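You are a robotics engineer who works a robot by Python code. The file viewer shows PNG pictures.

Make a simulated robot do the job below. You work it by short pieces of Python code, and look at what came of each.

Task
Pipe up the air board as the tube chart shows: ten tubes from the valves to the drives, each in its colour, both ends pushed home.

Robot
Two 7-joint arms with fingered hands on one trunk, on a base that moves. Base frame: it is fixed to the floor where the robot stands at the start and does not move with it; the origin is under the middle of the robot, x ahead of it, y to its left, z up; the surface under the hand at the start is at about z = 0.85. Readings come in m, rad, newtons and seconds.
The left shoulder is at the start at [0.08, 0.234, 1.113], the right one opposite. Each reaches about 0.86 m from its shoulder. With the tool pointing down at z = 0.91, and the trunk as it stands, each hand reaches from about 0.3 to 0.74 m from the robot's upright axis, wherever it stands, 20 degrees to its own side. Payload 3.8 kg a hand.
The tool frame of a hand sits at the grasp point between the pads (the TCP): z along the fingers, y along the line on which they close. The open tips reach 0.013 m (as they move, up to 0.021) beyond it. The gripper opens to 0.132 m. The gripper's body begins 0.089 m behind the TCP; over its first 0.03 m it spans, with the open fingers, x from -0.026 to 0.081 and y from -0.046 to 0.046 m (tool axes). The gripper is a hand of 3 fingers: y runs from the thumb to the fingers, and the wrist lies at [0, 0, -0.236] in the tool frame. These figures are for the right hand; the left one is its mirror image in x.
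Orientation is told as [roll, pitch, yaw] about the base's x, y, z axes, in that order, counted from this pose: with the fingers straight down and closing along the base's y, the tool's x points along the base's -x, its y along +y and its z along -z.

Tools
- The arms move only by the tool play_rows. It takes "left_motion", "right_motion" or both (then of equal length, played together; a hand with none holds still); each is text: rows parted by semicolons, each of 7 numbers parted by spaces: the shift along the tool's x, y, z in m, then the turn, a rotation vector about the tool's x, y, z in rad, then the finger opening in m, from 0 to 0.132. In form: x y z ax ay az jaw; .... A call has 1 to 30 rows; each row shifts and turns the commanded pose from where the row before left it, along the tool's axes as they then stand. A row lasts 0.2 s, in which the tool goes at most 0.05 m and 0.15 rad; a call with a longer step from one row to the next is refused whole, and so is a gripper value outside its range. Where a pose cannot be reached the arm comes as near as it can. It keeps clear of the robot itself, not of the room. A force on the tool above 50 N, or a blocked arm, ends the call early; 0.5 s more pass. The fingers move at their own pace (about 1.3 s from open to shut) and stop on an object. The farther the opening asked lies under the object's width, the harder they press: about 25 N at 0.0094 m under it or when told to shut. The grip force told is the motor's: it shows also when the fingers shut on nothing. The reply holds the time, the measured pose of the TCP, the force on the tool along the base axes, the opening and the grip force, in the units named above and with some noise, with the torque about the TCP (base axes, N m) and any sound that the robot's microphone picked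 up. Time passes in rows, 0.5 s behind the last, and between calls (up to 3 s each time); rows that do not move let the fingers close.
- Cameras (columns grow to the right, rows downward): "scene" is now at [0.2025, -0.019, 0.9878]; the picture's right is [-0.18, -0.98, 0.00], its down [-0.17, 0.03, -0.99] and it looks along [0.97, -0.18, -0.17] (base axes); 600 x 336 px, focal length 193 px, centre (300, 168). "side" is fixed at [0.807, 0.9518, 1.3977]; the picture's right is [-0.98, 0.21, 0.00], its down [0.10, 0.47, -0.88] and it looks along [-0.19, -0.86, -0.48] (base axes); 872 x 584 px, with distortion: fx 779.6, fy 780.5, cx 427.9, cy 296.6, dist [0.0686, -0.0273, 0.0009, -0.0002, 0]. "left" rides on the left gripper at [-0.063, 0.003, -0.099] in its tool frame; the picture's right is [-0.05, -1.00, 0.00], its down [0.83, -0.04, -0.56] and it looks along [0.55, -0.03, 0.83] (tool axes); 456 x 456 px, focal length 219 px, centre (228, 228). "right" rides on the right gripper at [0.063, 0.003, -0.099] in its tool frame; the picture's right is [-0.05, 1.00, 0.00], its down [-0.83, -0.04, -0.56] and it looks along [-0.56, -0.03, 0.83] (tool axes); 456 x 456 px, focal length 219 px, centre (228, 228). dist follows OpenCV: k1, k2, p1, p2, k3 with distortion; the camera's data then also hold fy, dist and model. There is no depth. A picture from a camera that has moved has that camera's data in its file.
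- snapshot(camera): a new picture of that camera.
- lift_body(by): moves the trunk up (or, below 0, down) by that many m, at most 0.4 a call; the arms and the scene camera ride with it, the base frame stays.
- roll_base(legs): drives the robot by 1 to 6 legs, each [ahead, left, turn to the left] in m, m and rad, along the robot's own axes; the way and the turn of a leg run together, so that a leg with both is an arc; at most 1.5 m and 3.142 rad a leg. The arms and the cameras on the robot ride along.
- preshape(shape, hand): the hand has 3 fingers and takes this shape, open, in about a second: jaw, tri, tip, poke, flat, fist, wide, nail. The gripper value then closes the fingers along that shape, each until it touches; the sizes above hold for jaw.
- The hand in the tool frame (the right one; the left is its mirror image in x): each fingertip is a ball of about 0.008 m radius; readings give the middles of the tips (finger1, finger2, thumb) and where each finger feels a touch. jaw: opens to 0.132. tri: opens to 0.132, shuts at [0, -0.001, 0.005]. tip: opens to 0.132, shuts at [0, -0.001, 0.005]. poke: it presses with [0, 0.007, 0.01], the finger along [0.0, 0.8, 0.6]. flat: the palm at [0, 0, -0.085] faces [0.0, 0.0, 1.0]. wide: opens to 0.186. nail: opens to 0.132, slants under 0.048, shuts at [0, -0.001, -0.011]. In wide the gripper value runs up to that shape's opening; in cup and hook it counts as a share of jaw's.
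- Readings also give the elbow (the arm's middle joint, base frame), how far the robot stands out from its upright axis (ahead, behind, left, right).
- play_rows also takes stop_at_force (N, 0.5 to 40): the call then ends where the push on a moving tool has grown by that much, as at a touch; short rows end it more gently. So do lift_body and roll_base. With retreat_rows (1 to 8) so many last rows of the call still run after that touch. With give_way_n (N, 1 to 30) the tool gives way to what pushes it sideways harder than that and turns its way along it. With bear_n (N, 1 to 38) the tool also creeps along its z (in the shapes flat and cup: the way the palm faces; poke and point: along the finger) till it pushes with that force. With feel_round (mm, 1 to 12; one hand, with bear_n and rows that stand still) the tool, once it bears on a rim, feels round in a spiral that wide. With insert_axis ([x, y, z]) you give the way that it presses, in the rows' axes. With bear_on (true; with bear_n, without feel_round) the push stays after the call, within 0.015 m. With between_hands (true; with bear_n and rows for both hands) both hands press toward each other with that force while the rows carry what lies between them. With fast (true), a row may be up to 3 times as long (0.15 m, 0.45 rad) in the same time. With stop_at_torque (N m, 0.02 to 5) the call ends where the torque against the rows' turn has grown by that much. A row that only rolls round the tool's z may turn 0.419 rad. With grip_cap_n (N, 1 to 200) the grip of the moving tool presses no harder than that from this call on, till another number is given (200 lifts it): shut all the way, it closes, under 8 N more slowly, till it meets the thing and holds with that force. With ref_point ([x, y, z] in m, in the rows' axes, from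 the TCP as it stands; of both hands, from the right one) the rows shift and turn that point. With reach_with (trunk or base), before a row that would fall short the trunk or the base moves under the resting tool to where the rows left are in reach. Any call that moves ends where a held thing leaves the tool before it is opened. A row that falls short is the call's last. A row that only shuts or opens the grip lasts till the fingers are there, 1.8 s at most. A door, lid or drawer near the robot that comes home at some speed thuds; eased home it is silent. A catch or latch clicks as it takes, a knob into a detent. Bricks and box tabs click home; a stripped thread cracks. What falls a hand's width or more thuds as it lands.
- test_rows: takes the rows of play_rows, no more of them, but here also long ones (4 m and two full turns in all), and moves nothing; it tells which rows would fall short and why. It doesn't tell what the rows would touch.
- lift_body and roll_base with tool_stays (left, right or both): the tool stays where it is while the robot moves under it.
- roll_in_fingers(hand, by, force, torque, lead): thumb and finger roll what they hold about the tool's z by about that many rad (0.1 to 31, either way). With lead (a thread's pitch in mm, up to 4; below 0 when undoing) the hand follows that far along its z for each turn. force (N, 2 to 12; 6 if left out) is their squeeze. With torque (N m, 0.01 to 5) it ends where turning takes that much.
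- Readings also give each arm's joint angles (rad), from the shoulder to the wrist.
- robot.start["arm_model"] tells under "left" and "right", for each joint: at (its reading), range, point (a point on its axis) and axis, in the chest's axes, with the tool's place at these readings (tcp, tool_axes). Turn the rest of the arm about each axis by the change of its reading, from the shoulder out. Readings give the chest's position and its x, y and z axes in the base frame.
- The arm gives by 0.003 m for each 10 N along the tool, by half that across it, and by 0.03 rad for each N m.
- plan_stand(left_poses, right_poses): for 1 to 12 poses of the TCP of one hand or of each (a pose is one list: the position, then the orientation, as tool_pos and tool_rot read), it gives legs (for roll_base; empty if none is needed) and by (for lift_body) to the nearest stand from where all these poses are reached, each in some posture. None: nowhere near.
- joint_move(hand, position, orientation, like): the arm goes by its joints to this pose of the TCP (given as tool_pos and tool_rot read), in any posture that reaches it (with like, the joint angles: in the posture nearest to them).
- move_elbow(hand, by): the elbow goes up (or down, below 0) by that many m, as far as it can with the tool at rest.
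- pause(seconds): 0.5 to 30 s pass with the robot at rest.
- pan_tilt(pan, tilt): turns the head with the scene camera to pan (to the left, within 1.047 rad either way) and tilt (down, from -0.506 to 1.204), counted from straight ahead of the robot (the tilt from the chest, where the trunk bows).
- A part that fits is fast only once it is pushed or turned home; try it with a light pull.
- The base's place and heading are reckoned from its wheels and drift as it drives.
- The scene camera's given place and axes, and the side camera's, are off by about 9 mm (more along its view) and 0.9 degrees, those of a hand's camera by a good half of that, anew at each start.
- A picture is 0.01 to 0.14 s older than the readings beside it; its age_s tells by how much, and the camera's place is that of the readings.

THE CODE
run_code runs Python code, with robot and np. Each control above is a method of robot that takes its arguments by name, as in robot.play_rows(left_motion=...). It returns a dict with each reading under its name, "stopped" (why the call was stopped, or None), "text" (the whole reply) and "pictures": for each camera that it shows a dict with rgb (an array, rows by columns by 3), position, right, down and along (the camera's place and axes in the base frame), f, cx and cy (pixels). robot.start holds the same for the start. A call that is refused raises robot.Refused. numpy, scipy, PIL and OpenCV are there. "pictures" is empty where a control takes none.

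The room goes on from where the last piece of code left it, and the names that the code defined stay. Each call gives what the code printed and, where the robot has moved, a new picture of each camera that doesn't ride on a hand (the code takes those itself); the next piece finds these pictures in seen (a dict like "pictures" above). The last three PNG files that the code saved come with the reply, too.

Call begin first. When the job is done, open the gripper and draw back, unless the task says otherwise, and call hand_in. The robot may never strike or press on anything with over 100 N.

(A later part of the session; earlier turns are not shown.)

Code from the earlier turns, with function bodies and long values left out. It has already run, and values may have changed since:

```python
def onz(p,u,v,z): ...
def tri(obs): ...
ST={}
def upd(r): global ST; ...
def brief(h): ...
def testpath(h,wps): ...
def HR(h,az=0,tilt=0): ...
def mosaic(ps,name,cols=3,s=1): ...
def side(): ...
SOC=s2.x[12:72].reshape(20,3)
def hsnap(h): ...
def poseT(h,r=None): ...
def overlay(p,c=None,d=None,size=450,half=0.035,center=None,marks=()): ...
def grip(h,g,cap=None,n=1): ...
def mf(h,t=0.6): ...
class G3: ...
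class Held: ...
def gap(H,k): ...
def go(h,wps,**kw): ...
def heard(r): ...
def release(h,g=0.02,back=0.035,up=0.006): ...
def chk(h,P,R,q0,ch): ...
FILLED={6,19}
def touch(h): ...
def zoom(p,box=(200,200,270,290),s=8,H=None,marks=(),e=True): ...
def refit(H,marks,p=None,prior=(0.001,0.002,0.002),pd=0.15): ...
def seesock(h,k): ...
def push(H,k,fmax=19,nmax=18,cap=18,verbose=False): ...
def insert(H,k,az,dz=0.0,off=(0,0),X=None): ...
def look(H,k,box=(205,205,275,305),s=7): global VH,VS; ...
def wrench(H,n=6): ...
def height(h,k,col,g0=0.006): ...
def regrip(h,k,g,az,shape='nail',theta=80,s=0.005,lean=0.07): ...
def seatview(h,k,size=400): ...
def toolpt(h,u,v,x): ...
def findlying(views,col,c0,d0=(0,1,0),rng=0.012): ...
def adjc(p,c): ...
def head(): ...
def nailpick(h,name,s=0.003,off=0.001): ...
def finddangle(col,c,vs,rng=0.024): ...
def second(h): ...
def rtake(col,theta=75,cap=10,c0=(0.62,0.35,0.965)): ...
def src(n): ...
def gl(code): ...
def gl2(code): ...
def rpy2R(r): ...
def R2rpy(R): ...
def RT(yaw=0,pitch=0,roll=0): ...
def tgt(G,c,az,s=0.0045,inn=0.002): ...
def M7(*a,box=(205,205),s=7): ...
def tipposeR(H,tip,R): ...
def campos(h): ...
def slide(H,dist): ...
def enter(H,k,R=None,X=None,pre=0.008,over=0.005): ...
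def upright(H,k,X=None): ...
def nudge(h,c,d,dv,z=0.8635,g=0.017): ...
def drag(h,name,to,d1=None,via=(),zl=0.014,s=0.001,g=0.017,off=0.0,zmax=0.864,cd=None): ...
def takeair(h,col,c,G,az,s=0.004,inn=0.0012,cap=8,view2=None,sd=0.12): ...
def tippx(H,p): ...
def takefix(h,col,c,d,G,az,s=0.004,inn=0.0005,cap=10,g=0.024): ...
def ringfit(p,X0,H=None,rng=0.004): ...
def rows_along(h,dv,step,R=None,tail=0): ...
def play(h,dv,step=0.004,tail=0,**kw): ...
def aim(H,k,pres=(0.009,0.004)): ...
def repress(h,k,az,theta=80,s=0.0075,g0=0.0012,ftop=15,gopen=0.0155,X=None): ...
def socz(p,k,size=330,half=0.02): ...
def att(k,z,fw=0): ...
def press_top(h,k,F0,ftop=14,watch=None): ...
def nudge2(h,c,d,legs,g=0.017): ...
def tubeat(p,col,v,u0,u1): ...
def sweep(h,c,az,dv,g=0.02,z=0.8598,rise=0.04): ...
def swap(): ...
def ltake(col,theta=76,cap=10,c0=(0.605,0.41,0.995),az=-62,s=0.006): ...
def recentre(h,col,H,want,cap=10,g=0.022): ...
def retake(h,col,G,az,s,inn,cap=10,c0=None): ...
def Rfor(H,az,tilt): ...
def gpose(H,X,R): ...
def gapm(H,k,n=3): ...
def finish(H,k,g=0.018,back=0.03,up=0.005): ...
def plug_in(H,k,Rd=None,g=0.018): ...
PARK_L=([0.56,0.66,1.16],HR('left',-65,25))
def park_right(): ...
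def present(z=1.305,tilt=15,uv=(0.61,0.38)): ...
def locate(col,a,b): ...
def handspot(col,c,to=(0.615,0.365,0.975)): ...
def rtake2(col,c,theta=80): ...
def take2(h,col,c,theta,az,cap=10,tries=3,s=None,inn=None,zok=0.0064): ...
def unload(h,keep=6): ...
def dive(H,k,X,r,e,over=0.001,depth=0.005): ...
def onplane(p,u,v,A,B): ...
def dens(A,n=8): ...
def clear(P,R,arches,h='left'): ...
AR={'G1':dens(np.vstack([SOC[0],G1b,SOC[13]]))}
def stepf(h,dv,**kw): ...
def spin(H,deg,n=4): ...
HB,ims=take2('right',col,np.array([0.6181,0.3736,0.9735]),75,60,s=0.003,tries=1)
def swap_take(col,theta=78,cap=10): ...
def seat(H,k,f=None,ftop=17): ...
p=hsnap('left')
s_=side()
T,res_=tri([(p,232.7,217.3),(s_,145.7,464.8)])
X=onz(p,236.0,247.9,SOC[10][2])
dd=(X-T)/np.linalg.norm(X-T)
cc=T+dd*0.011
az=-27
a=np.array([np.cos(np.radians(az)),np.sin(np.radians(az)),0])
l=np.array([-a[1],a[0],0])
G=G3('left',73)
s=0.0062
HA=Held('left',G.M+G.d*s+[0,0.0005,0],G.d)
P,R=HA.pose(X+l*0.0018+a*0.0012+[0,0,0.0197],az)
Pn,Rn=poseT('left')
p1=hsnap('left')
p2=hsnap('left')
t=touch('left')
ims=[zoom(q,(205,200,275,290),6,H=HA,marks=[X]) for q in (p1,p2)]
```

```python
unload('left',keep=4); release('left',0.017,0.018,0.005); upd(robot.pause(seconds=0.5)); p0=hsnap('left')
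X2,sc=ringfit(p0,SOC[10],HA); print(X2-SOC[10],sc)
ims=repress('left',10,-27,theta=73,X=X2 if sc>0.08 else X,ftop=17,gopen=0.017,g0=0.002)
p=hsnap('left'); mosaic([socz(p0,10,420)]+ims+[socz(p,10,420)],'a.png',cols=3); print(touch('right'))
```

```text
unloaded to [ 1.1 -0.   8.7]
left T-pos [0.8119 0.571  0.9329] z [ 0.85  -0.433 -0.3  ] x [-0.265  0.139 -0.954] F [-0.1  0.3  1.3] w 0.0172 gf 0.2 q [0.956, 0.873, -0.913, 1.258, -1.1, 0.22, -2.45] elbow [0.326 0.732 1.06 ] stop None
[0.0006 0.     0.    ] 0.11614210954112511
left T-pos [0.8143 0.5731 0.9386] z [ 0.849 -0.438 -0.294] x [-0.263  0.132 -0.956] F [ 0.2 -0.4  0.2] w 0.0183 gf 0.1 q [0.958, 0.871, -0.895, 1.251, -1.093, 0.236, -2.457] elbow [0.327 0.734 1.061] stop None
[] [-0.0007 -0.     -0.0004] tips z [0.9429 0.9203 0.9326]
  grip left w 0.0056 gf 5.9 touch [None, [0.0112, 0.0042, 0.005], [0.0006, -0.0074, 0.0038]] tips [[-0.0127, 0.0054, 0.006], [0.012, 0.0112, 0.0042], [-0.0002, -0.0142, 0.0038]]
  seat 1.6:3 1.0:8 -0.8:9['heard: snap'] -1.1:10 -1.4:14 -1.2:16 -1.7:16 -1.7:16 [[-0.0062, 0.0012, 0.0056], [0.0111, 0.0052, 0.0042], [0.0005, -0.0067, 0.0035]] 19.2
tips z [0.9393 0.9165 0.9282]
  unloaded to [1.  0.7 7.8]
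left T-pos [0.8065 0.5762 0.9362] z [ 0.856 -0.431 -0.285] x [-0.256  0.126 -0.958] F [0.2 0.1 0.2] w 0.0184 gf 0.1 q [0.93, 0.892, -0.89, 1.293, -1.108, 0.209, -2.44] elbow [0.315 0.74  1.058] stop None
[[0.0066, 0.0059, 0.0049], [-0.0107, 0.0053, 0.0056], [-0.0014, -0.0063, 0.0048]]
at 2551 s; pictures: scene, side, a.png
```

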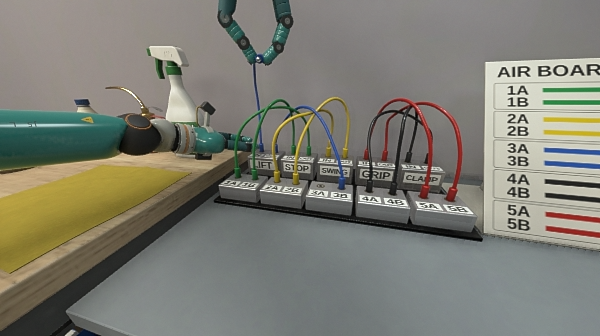

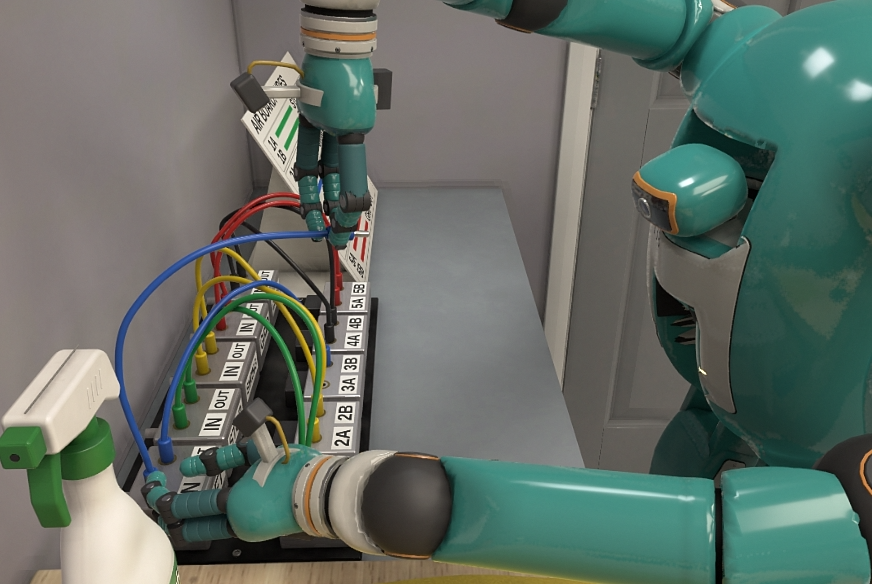

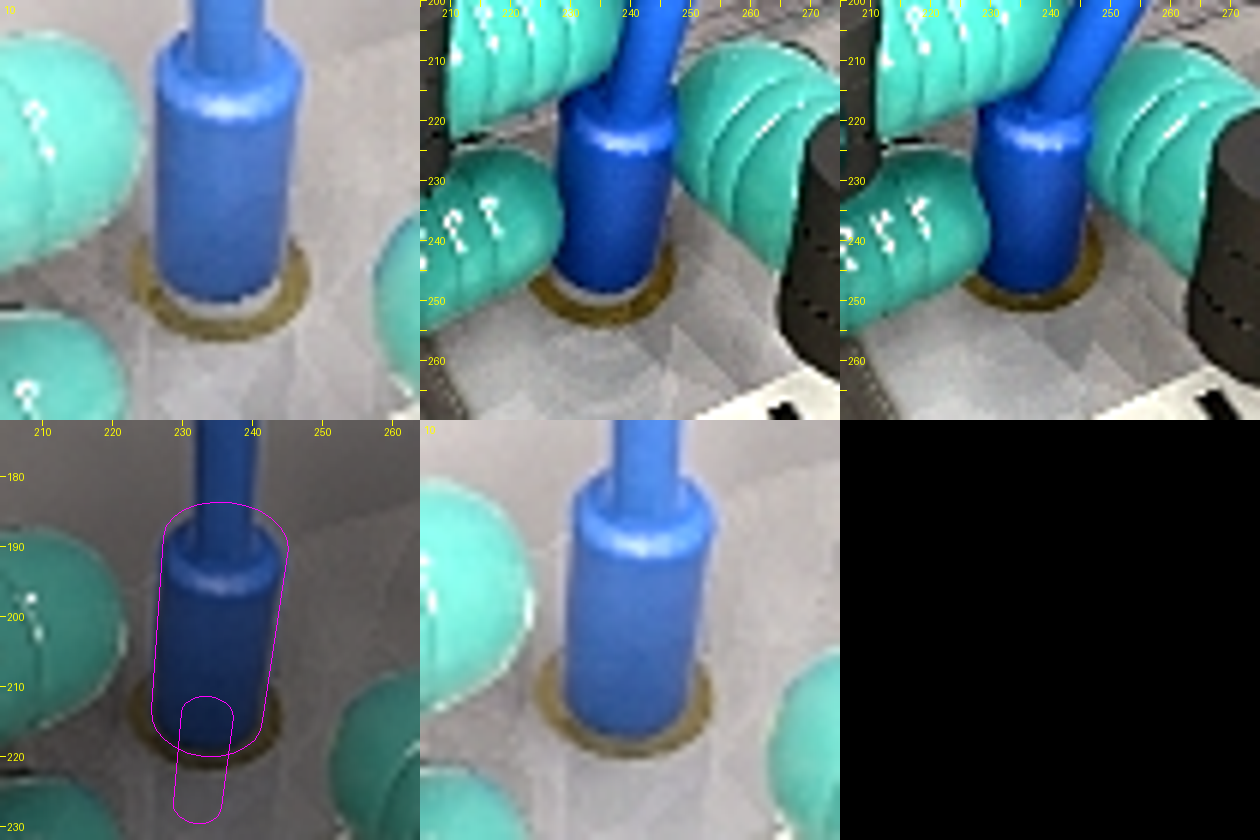

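```python
FILLED.add(10); P,R=poseT('left')
wps=[(P+[0,0.003,0.03],HR('left',-28,70)),((0.775,0.60,1.03),HR('left',-30,68)),((0.70,0.63,1.09),HR('left',-42,60)),((0.63,0.66,1.135),HR('left',-56,45)),((0.54,0.72,1.20),PARK_L[1])]
cl=[clear(np.array(P_),R_,AR) for P_,R_ in wps]; print(cl)
if min(c_['bot'] for c_ in cl)>20: r=go('left',wps,step=0.015,astep=0.07)
print(touch('right'),ST['right_grasp_force']); VH=hsnap('right'); c,d=HB.world(); s_=side()
mosaic([zoom(VH,(205,195,275,285),6,H=HB),overlay(s_,c,d,420,0.035)]+[socz(s_,k,420) for k in (10,11)],'a.png',cols=4)
```

```text
[{'G1': (24, 6), 'G2': (54, 4), 'B2': (59, 5), 'bot': 51, 'wall': 88, 'bench': 33}, {'G1': (46, 5), 'G2': (67, 4), 'B2': (106, 5), 'bot': 40, 'wall': 118, 'bench': 94}, {'G1': (118, 5), 'G2': (124, 5), 'B2': (197, 5), 'bot': 57, 'wall': 185, 'bench': 157}, {'G1': (200, 3), 'G2': (205, 3), 'B2': (272, 3), 'bot': 95, 'wall': 245, 'bench': 207}, {'G1': (312, 3), 'G2': (314, 3), 'B2': (385, 3), 'bot': 165, 'wall': 322, 'bench': 279}]
left T-pos [0.5404 0.7196 1.2017] z [ 0.176 -0.378 -0.909] x [-0.383  0.824 -0.417] F [0.4 0.3 0.2] w 0.0185 gf 0.0 q [1.555, 1.52, -0.906, 1.36, -1.035, 1.789, -2.506] elbow [0.232 0.8   1.281] stop None
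[[0.0052, 0.0062, 0.0051], [-0.0117, 0.0053, 0.0048], [-0.0007, -0.0063, 0.0034]] 10.0
at 2558 s; pictures: scene, side, a.png
```

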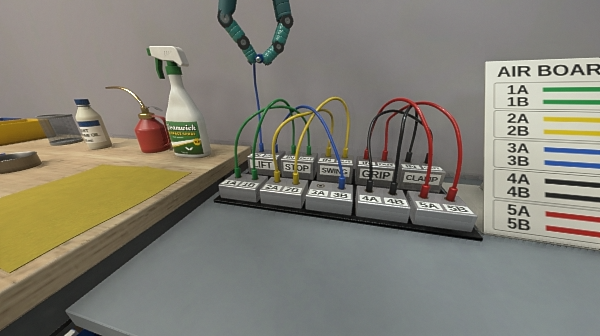

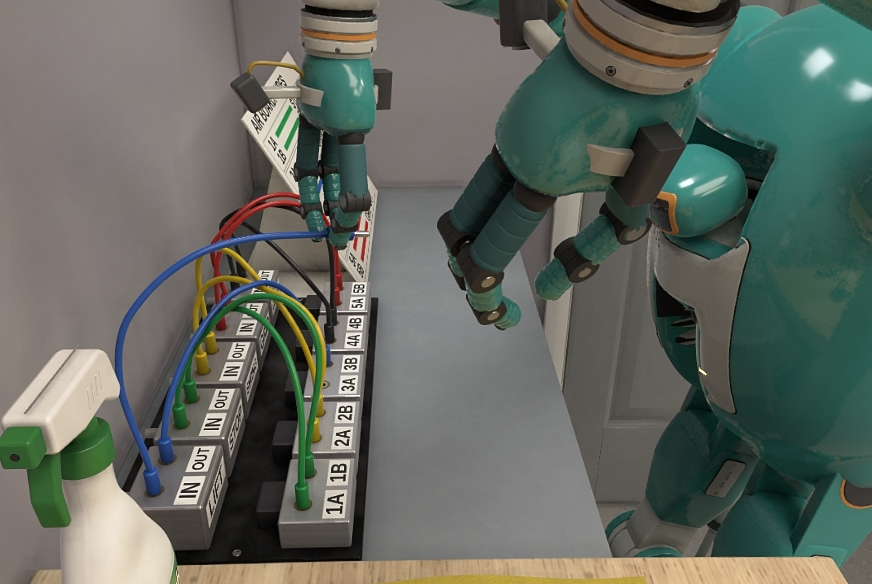

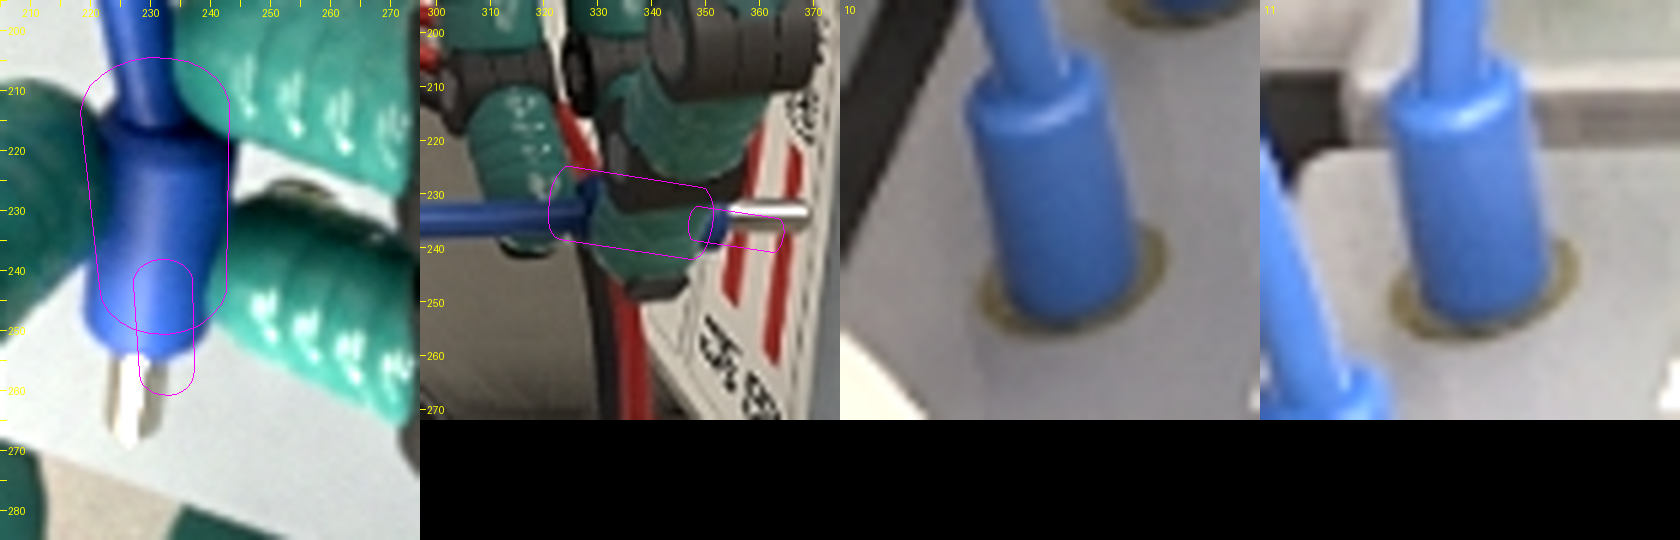

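```python
refit(HB,M7(('s',103,125),('s',240,140),('s',84,305),('s',210,320),('s',145,362),('p',105,410),('p',162,410),('p',132,447),box=(205,195),s=6))
k=4; az=-9; a=np.array([np.cos(np.radians(az)),np.sin(np.radians(az)),0]); Rd=Rfor(HB,az,81); print(Rd@HB.d)
wps=[((0.678,0.42,1.10),HR('right',30,12)),((0.676,0.383,1.05),Rfor(HB,18,35)),((0.682,0.37,0.99),Rfor(HB,4,60)),tipposeR(HB,SOC[k]-a*0.007+[0,0,0.016],Rd)]
t=testpath('right',wps+[tipposeR(HB,SOC[k]-a*0.002+[0,0,-0.018],Rd)]); print(t[:200])
if t.startswith('every'):
    for i,wp in enumerate(wps):
        r=go('right',[wp],step=0.01 if i<3 else 0.005,astep=0.06 if i<3 else 0.04); f=mf('right'); print(f,touch('right'))
        if r is None or r['stopped'] or np.linalg.norm(f)>3.5: break
upd(robot.pause(seconds=0.6)); look(HB,k)
```

```text
held c [-0.0041  0.      0.0045] d [-0.988  -0.1368  0.0716] res [ 0.9  0.   0.5  1.3 -0.9 -1.2 -1.1 -0.5 -0.5  0.4 -0.  -0.1  0. ]
[-0.0842  0.0133 -0.9964]
every row is in reach
right fingertips at the last pose, as now bent (base frame): [[0.772, 0.209, 0.916], [0.767, 0.205, 0.893], [0.776, 0.228, 0.902]]
right T-pos [0.679  0.4207 1.0999] z [ 0.18   0.104 -0.978] x [0.846 0.491 0.208] F [ 1.2 -0.5  0.3] w 0.0056 gf 9.7 q [1.929, 0.442, -1.271, 1.15, -1.497, 1.553, -0.775] elbow [0.54  0.116 1.287] stop None
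[ 0.5391 -0.4803 -0.44  ] [[0.0061, 0.0061, 0.0049], [-0.0112, 0.0053, 0.0049], [-0.0012, -0.0063, 0.0045]]
right T-pos [0.6756 0.3822 1.0497] z [ 0.548  0.179 -0.817] x [0.728 0.379 0.571] F [-0.3  0.5 -0.5] w 0.0056 gf 10.3 q [1.843, 0.658, -1.414, 1.785, -1.979, 1.356, -0.225] elbow [0.554 0.042 1.275] stop None
[ 0.8779  0.1008 -0.33  ] [[0.006, 0.0056, 0.0051], [-0.0111, 0.005, 0.0052], [-0.0013, -0.0066, 0.0039]]
right T-pos [0.682  0.3705 0.9907] z [ 0.865  0.058 -0.498] x [0.482 0.174 0.859] F [ 0.7 -0.1 -1.2] w 0.0058 gf 10.5 q [1.756, 0.471, -1.667, 1.888, -2.562, 1.634, 0.358] elbow [0.556 0.087 1.224] stop None
[ 0.6149 -0.6484 -0.01  ] [[0.0057, 0.0052, 0.0055], [-0.012, 0.0041, 0.0051], [-0.0009, -0.0057, 0.004]]
right T-pos [0.7013 0.3708 0.9369] z [ 0.975 -0.159 -0.157] x [0.175 0.108 0.979] F [ 1.2 -0.9  1.4] w 0.0058 gf 9.9 q [1.847, 0.042, -2.136, 1.492, -2.468, 1.747, 0.826] elbow [0.508 0.211 1.202] stop None
[ 0.4138 -0.5166  0.78  ] [[0.0054, 0.0066, 0.0058], [-0.0113, 0.0052, 0.0048], [-0.0013, -0.0057, 0.0042]]
[[0.0061, 0.0058, 0.0054], [-0.0107, 0.0047, 0.005], [-0.0012, -0.0061, 0.0036]]
at 2569 s; pictures: scene, side, a.png
```

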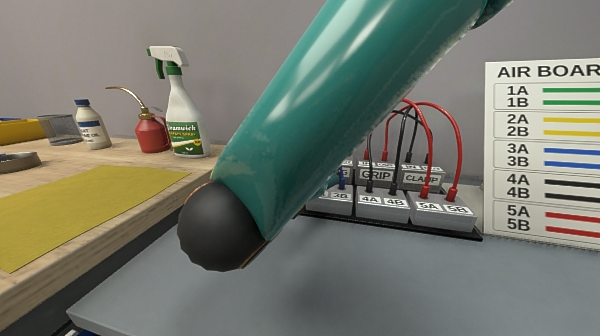

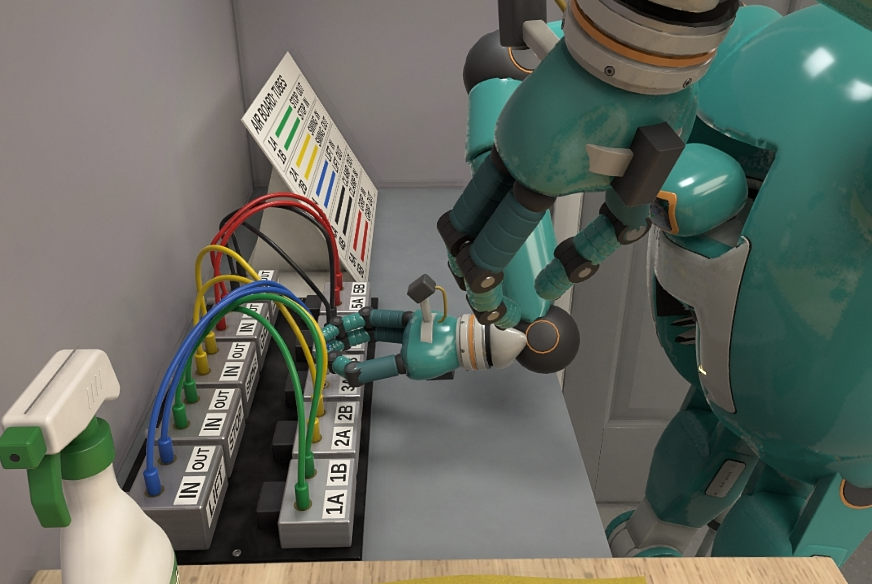

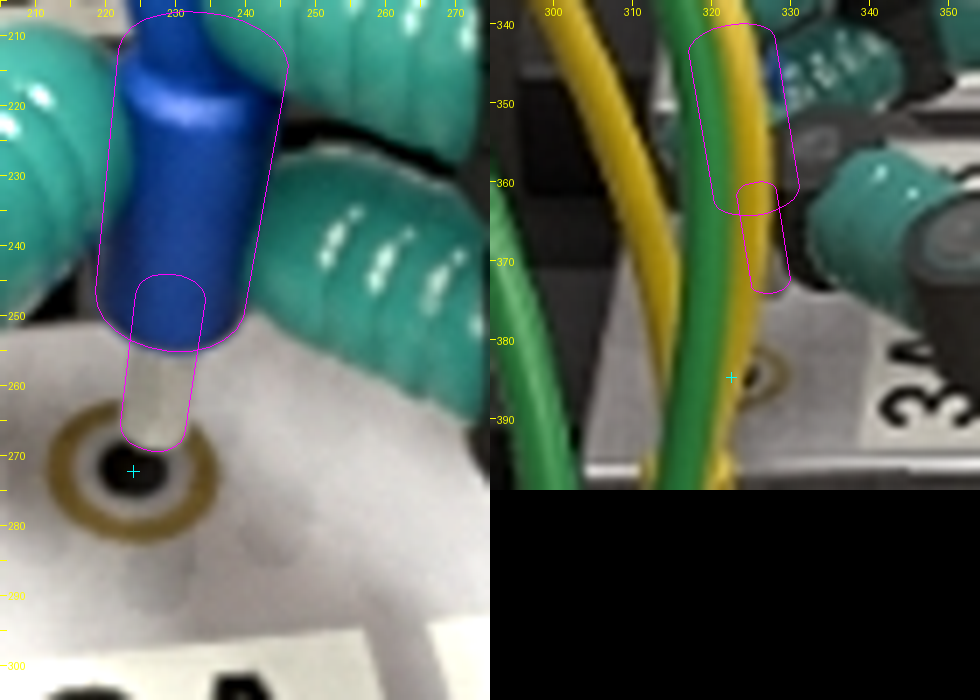

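```python
ok,ims=plug_in(HB,4,g=0.016); print(ok,FILLED,brief('right')); mosaic(ims+[socz(hsnap('right'),4,420)],'a.png',cols=4)
```

```text
ring 0.30 off [0.0002 0.    ] along 0.0173 across [-0.003   0.0022 -0.0026]
  ring 0.33 off [0.0004 0.    ] along 0.0055 across [-0.0003  0.0007 -0.0003]
  ring 0.33 off [0.0006 0.    ] along 0.0044 across [ 0.0002 -0.0011  0.0004]
  dive: touched True gap 0.0133 [0.  0.2 1.1]
not in the bore
False {0, 1, 2, 3, 5, 6, 7, 8, 9, 10, 11, 12, 13, 14, 15, 16, 17, 18, 19} right T-pos [0.7087 0.3711 0.9204] z [ 0.975 -0.157 -0.156] x [0.174 0.108 0.979] F [0.  0.9 0.1] w 0.0051 gf 9.8 q [1.806, 0.023, -2.162, 1.433, -2.491, 1.719, 0.826] elbow [0.504 0.216 1.185] stop None
at 2577 s; pictures: scene, side, a.png
```

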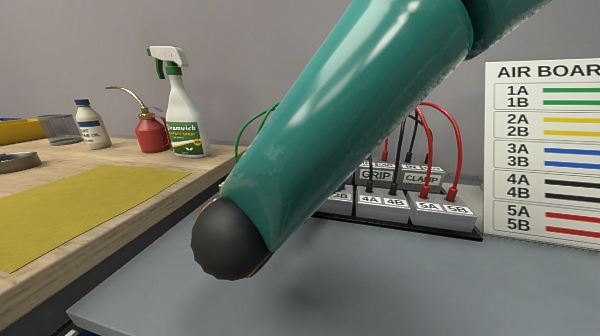

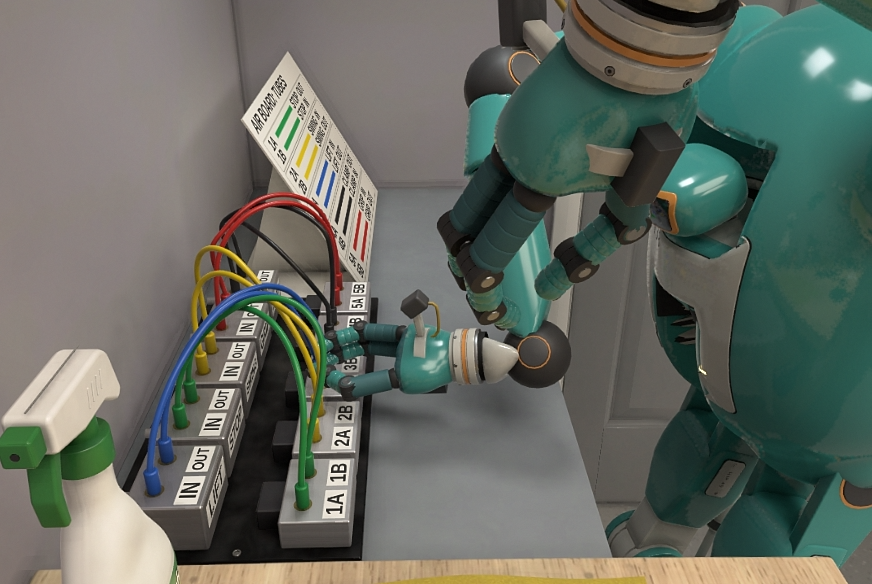

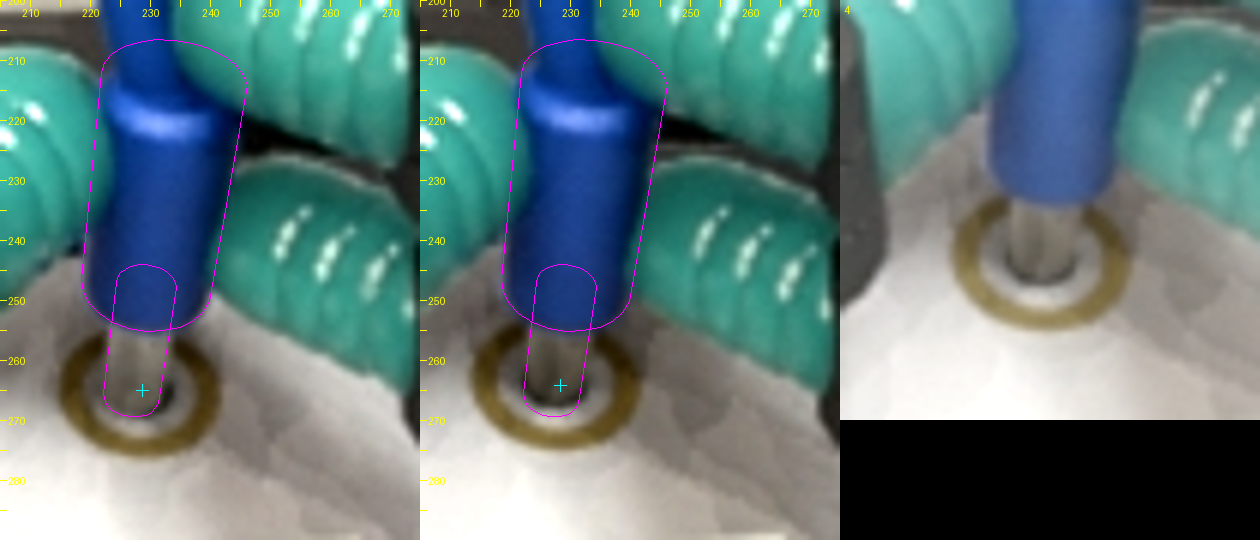

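```python
X=SOC[4]+[0.0005,0,0]
f,_=stepf('right',[0,0,-0.002]); print(f,gap(HB,4))
if f[2]<5:
    upright(HB,4,X); ok,f=push(HB,4); ims=[zoom(hsnap('right'),(205,200,275,290),6,H=HB,marks=[X])]
    print(ok,ST['right_grasp_force'])
    if ok: finish(HB,4,0.016); ims+=[seatview('right',4,420),socz(hsnap('right'),4,420)]
    mosaic(ims,'a.png')
```

```text
[0.0034 0.3275 3.8   ] 0.012839449244418155
  upright by [-0.0027 -0.0008  0.    ] [1.1 0.8 4.1] gap 0.0111
   ['heard: snap']
  push (gap mm:N) 10.2:7 8.0:6 7.9:9 7.1:14 5.6:17 4.6:18 4.5:17 1.3:12 [ 0.5  1.6 12. ] [[0.007, 0.0061, 0.0054], [-0.0102, 0.0047, 0.0047], [-0.0013, -0.0061, 0.0043]]
True 17.3
  seat 1.1:15 [[0.0068, 0.0059, 0.0052], [-0.0104, 0.0057, 0.0043], [-0.0015, -0.0068, 0.004]] 19.1
  tips z [0.9197 0.8972 0.9067]
  unloaded to [ 0.6 -0.2  6.4]
right T-pos [0.6769 0.3745 0.9142] z [ 0.976 -0.151 -0.155] x [0.173 0.112 0.979] F [0.1 0.3 0.7] w 0.0162 gf 0.0 q [1.812, -0.023, -2.159, 1.485, -2.457, 1.787, 0.871] elbow [0.499 0.225 1.179] stop None
at 2595 s; pictures: scene, side, a.png
```

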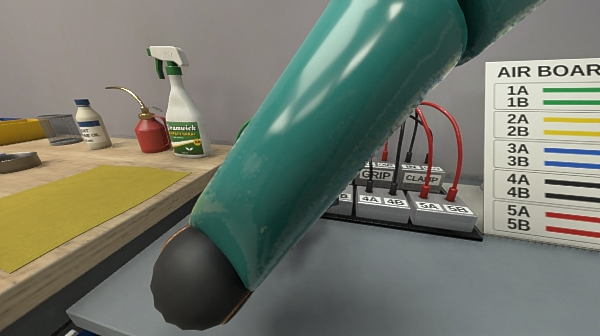

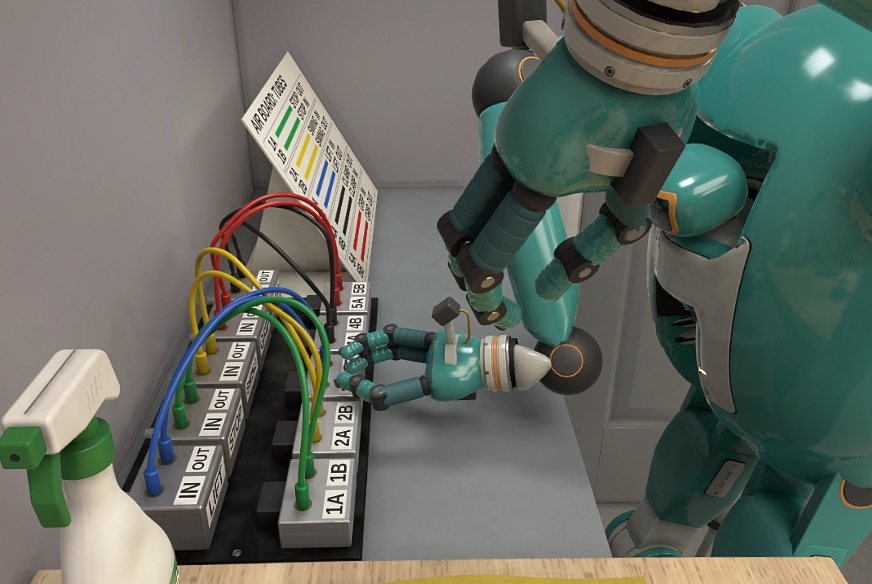

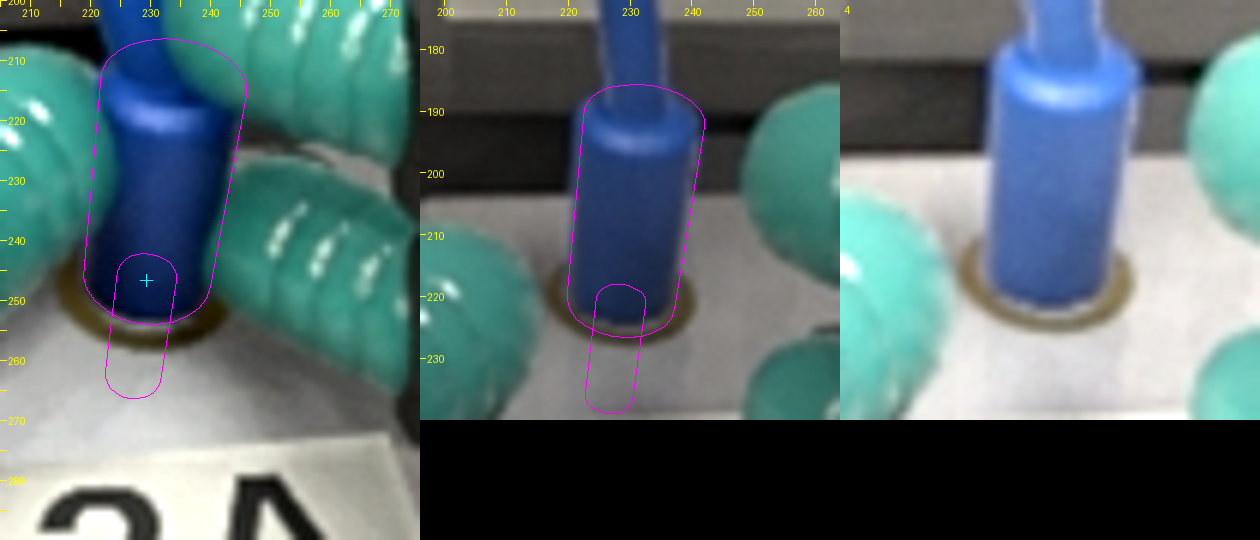

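```python
ims=repress('right',4,-9,theta=79,X=SOC[4]+[0.0003,0.0,0],ftop=17,gopen=0.016,g0=0.0012)
p=hsnap('right'); mosaic(ims+[socz(p,4,420)],'a.png',cols=4)
```

```text
right T-pos [0.6863 0.3741 0.9164] z [ 0.97  -0.153 -0.189] x [ 0.187 -0.028  0.982] F [-0.7 -0.2  0. ] w 0.0162 gf 0.1 q [1.801, 0.019, -2.119, 1.487, -2.48, 1.765, 0.963] elbow [0.505 0.217 1.183] stop None
[] [-0.0002 -0.0006  0.0003] tips z [0.9221 0.8993 0.9112]
  grip right w 0.0076 gf 5.5 touch [None, [-0.0115, 0.0052, 0.0074], [0.0001, -0.0072, 0.0038]] tips [[0.0124, 0.0067, 0.0057], [-0.0123, 0.0113, 0.0055], [-0.0002, -0.0135, 0.004]]
  seat 1.3:5 1.2:8 -0.3:13 -0.6:17 [[0.0046, 0.0039, 0.0044], [-0.0104, 0.0055, 0.007], [-0.0002, -0.0059, 0.0046]] 18.5
tips z [0.92   0.8961 0.9086]
  unloaded to [ 0.6 -0.4  7.5]
right T-pos [0.6743 0.3745 0.9167] z [ 0.969 -0.155 -0.19 ] x [ 0.188 -0.031  0.982] F [0.5 0.6 0.3] w 0.0161 gf 0.1 q [1.843, -0.014, -2.15, 1.511, -2.414, 1.763, 1.018] elbow [0.497 0.228 1.189] stop None
at 2609 s; pictures: scene, side, a.png
```

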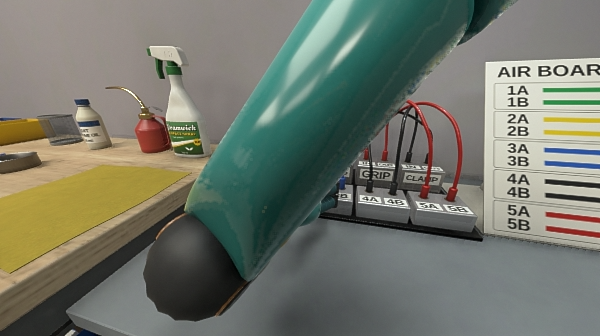

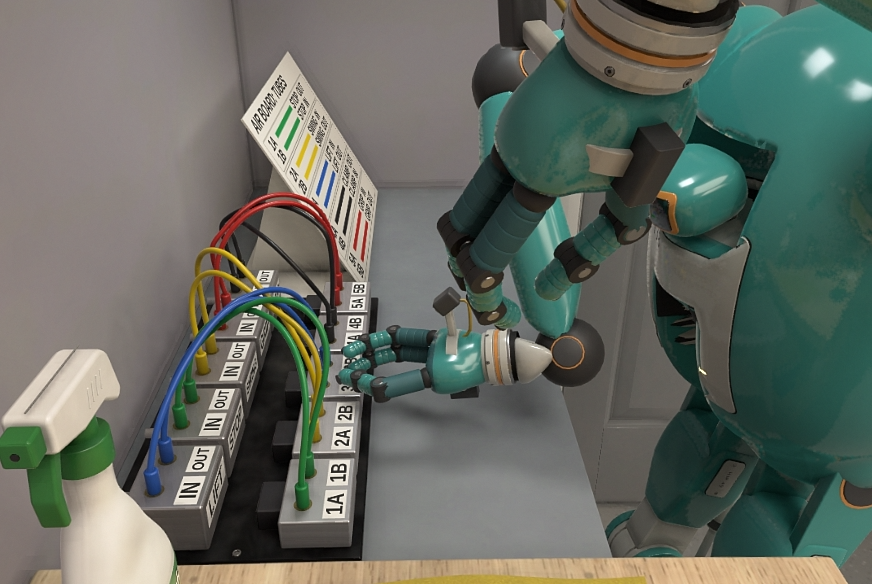

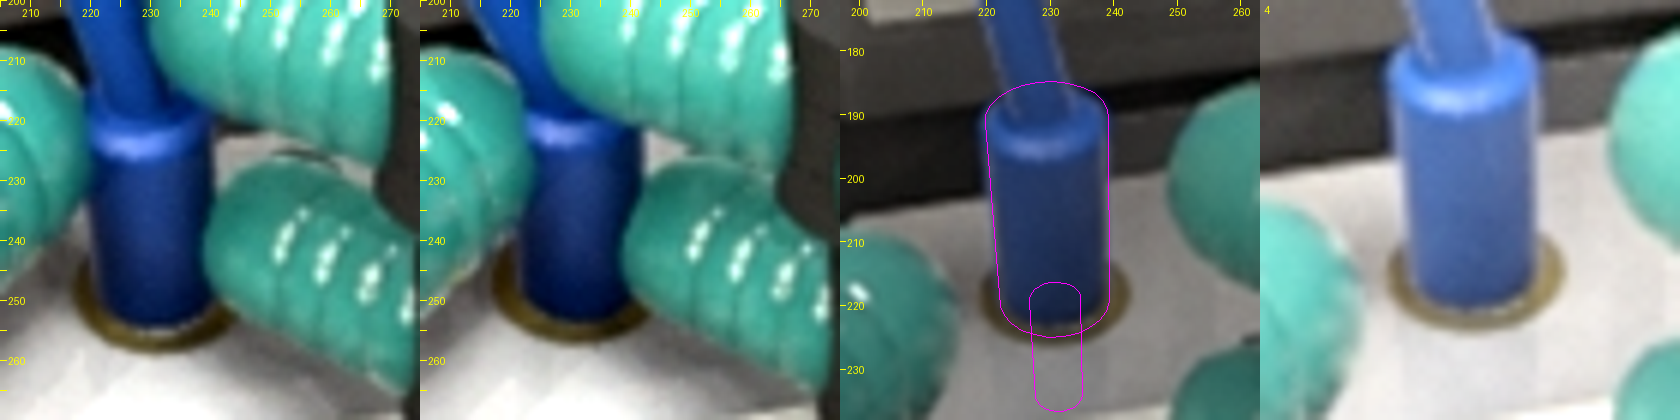

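```python
r=go('right',[((0.64,0.38,0.935),HR('right',-9,76))],step=0.012); grip('right',0.075,200,6)
upd(robot.pause(seconds=30)); print(heard(ST))
INS={}
for name,v_,az in [('a',0.44,-5),('b',0.525,8),('c',0.355,-8),('d',0.255,0),('e',0.165,5)]:
    r=go('right',[((0.645,v_-0.06*np.sin(np.radians(az)),0.93),HR('right',az,76))],step=0.02)
    if r is None: continue
    upd(robot.pause(seconds=0.5)); INS[name]=hsnap('right')
pick_={0:'b',1:'b',2:'a',3:'a',4:'c',5:'c',6:'d',7:'d',8:'e',9:'e'}
mosaic([socz(INS[n],k,340) for k,n in pick_.items() if n in INS],'a.png',cols=5)
mosaic([INS[n] for n in 'bacde' if n in INS],'b.png',cols=3)
```

```text
right T-pos [0.641  0.3791 0.934 ] z [ 0.959 -0.15  -0.24 ] x [ 0.237 -0.038  0.971] F [ 0.3 -0.1  0.3] w 0.0161 gf 0.1 q [1.934, -0.023, -2.105, 1.625, -2.302, 1.782, 1.063] elbow [0.488 0.238 1.219] stop None
  grip right w 0.076 gf 0.1 touch None tips [[0.0123, 0.046, 0.0069], [-0.0119, 0.0448, 0.0058], [0.0, -0.0476, 0.0045]]
[]
right T-pos [0.644  0.4451 0.9298] z [ 0.965 -0.089 -0.248] x [ 0.247 -0.027  0.969] F [ 0.3 -1.3  0. ] w 0.0761 gf 0.1 q [1.92, -0.14, -2.08, 1.395, -2.323, 1.681, 0.93] elbow [0.466 0.263 1.204] stop None
right T-pos [0.6459 0.5164 0.929 ] z [ 0.961  0.128 -0.243] x [0.24  0.036 0.97 ] F [-0.2 -0.4 -0.4] w 0.0761 gf 0.1 q [1.936, -0.204, -2.107, 1.286, -2.445, 1.487, 0.838] elbow [0.452 0.279 1.199] stop None
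right T-pos [0.6458 0.3622 0.9319] z [ 0.961 -0.133 -0.241] x [ 0.238 -0.037  0.971] F [1.  0.1 1. ] w 0.0761 gf 0.0 q [1.929, 0.023, -2.126, 1.691, -2.34, 1.78, 1.093] elbow [0.498 0.225 1.223] stop None
right T-pos [0.6442 0.257  0.9293] z [ 0.969  0.004 -0.247] x [0.247 0.005 0.969] F [-0.2 -0.6  0.3] w 0.0761 gf 0.0 q [1.958, 0.227, -2.347, 2.115, -2.578, 1.801, 1.321] elbow [0.523 0.169 1.252] stop None
TEST: right hand would fall short: row 1 (row 1: joint 3, 5 at its end (1 is at the shoulder); short by 0.013 m and 0.017 rad; another posture of the arm reaches the last pose; with reach_with the robot looks for a place from which the rows are in reach)
right fingertips at the last pose, as now bent (base frame): [[0.667, -0.022, 0.941], [0.662, -0.021, 0.917], [0.673, 0.071, 0.929]]
at 2651 s; pictures: scene, side, a.png, b.png
```

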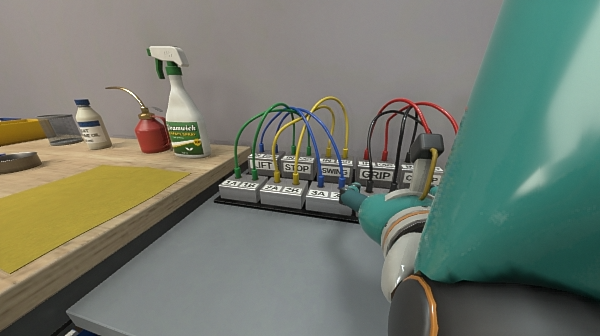

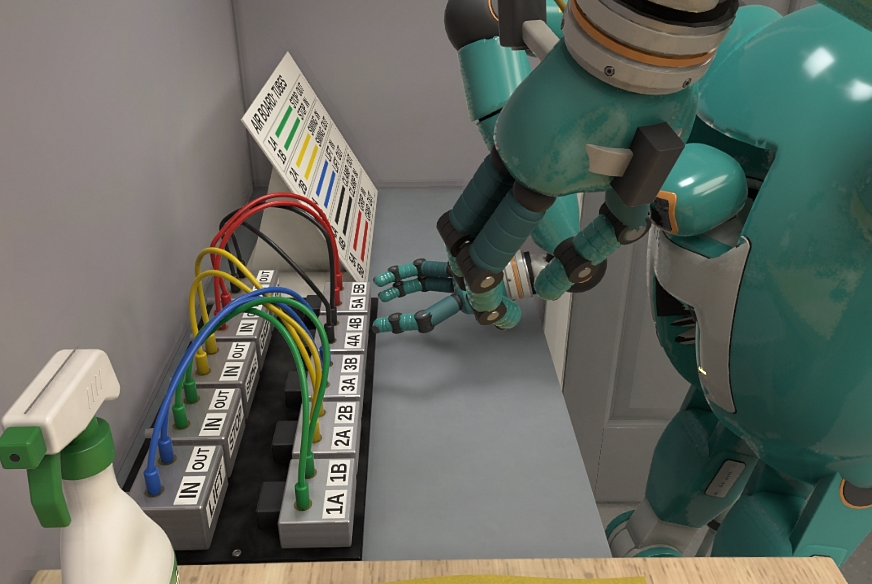

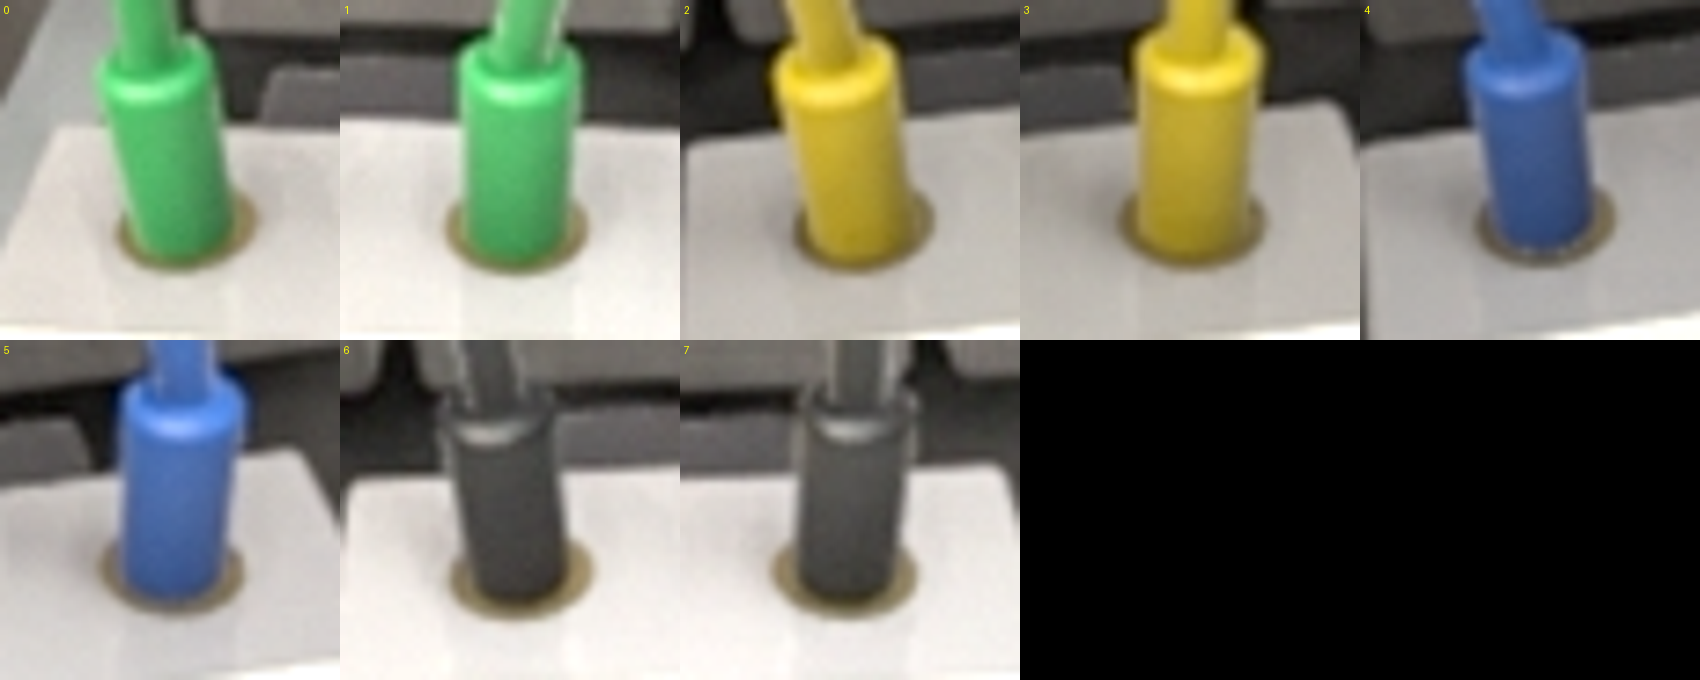

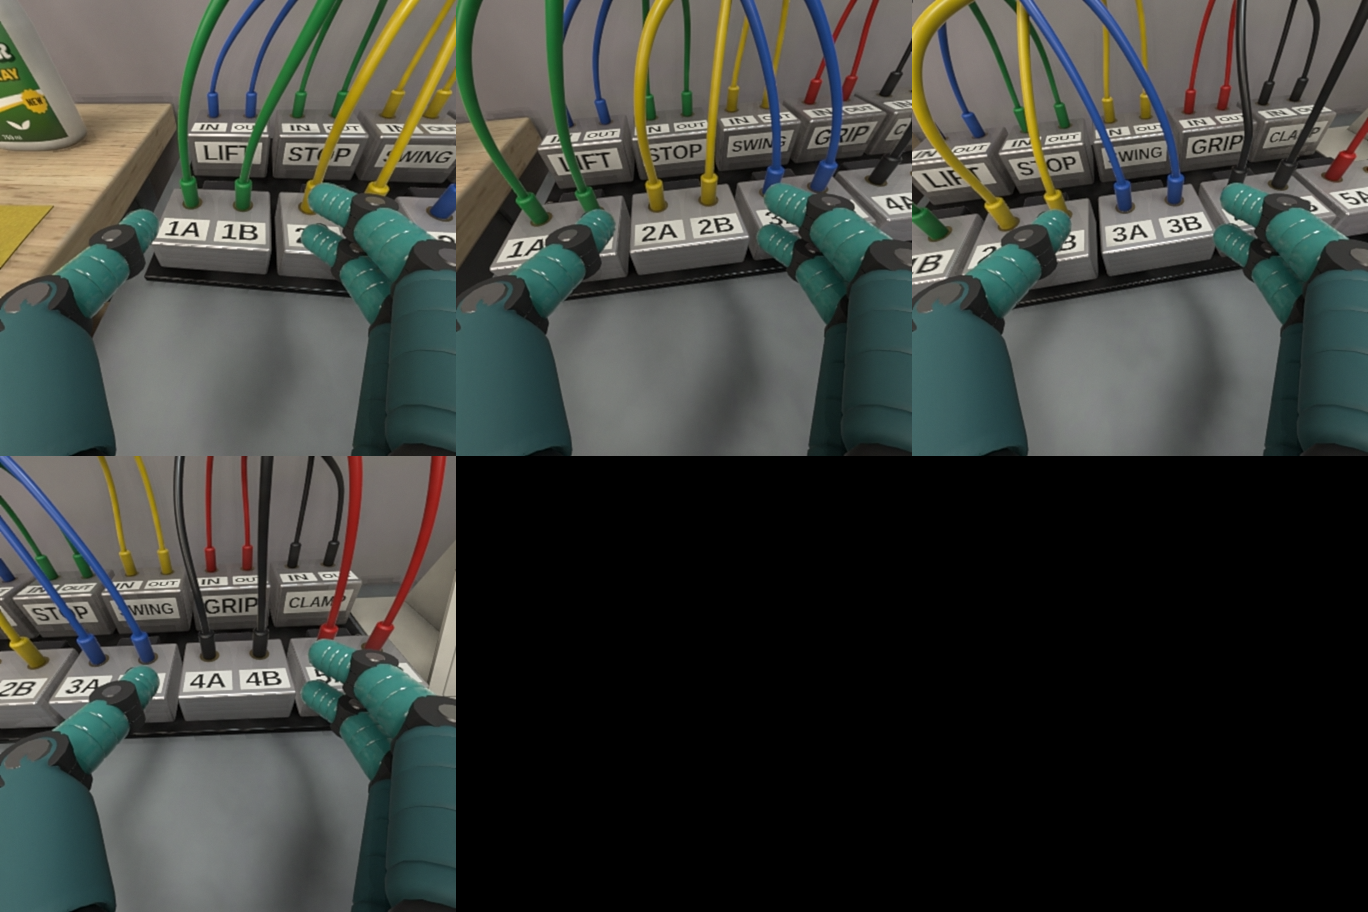

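```python
r=go('right',[((0.635,0.23,0.95),HR('right',10,62)),((0.645,0.165,0.94),HR('right',0,58))],step=0.02)
if r is None: r=go('right',[((0.635,0.22,0.945),HR('right',-15,64))],step=0.02)
upd(robot.pause(seconds=0.5)); INS['e']=hsnap('right'); s_=side()
mosaic([socz(INS['e'],k,340) for k in (8,9)]+[socz(s_,k,340) for k in (8,9)],'a.png',cols=5)
mosaic([socz(s_,k,340) for k in range(10,20)]+[socz(INS[n],k,340) for k,n in {10:'b',11:'b',12:'b',13:'b',14:'c',15:'c',16:'d',17:'d',18:'d',19:'d'}.items()],'b.png',cols=5)
```

```text
right T-pos [0.6457 0.1642 0.9402] z [ 0.85   0.003 -0.527] x [ 0.527 -0.002  0.85 ] F [-1.1 -0.   0.5] w 0.0761 gf 0.1 q [2.058, 0.672, -2.412, 2.386, -2.716, 1.468, 1.176] elbow [0.541 0.04  1.318] stop None
at 2653 s; pictures: scene, side, a.png, b.png
```

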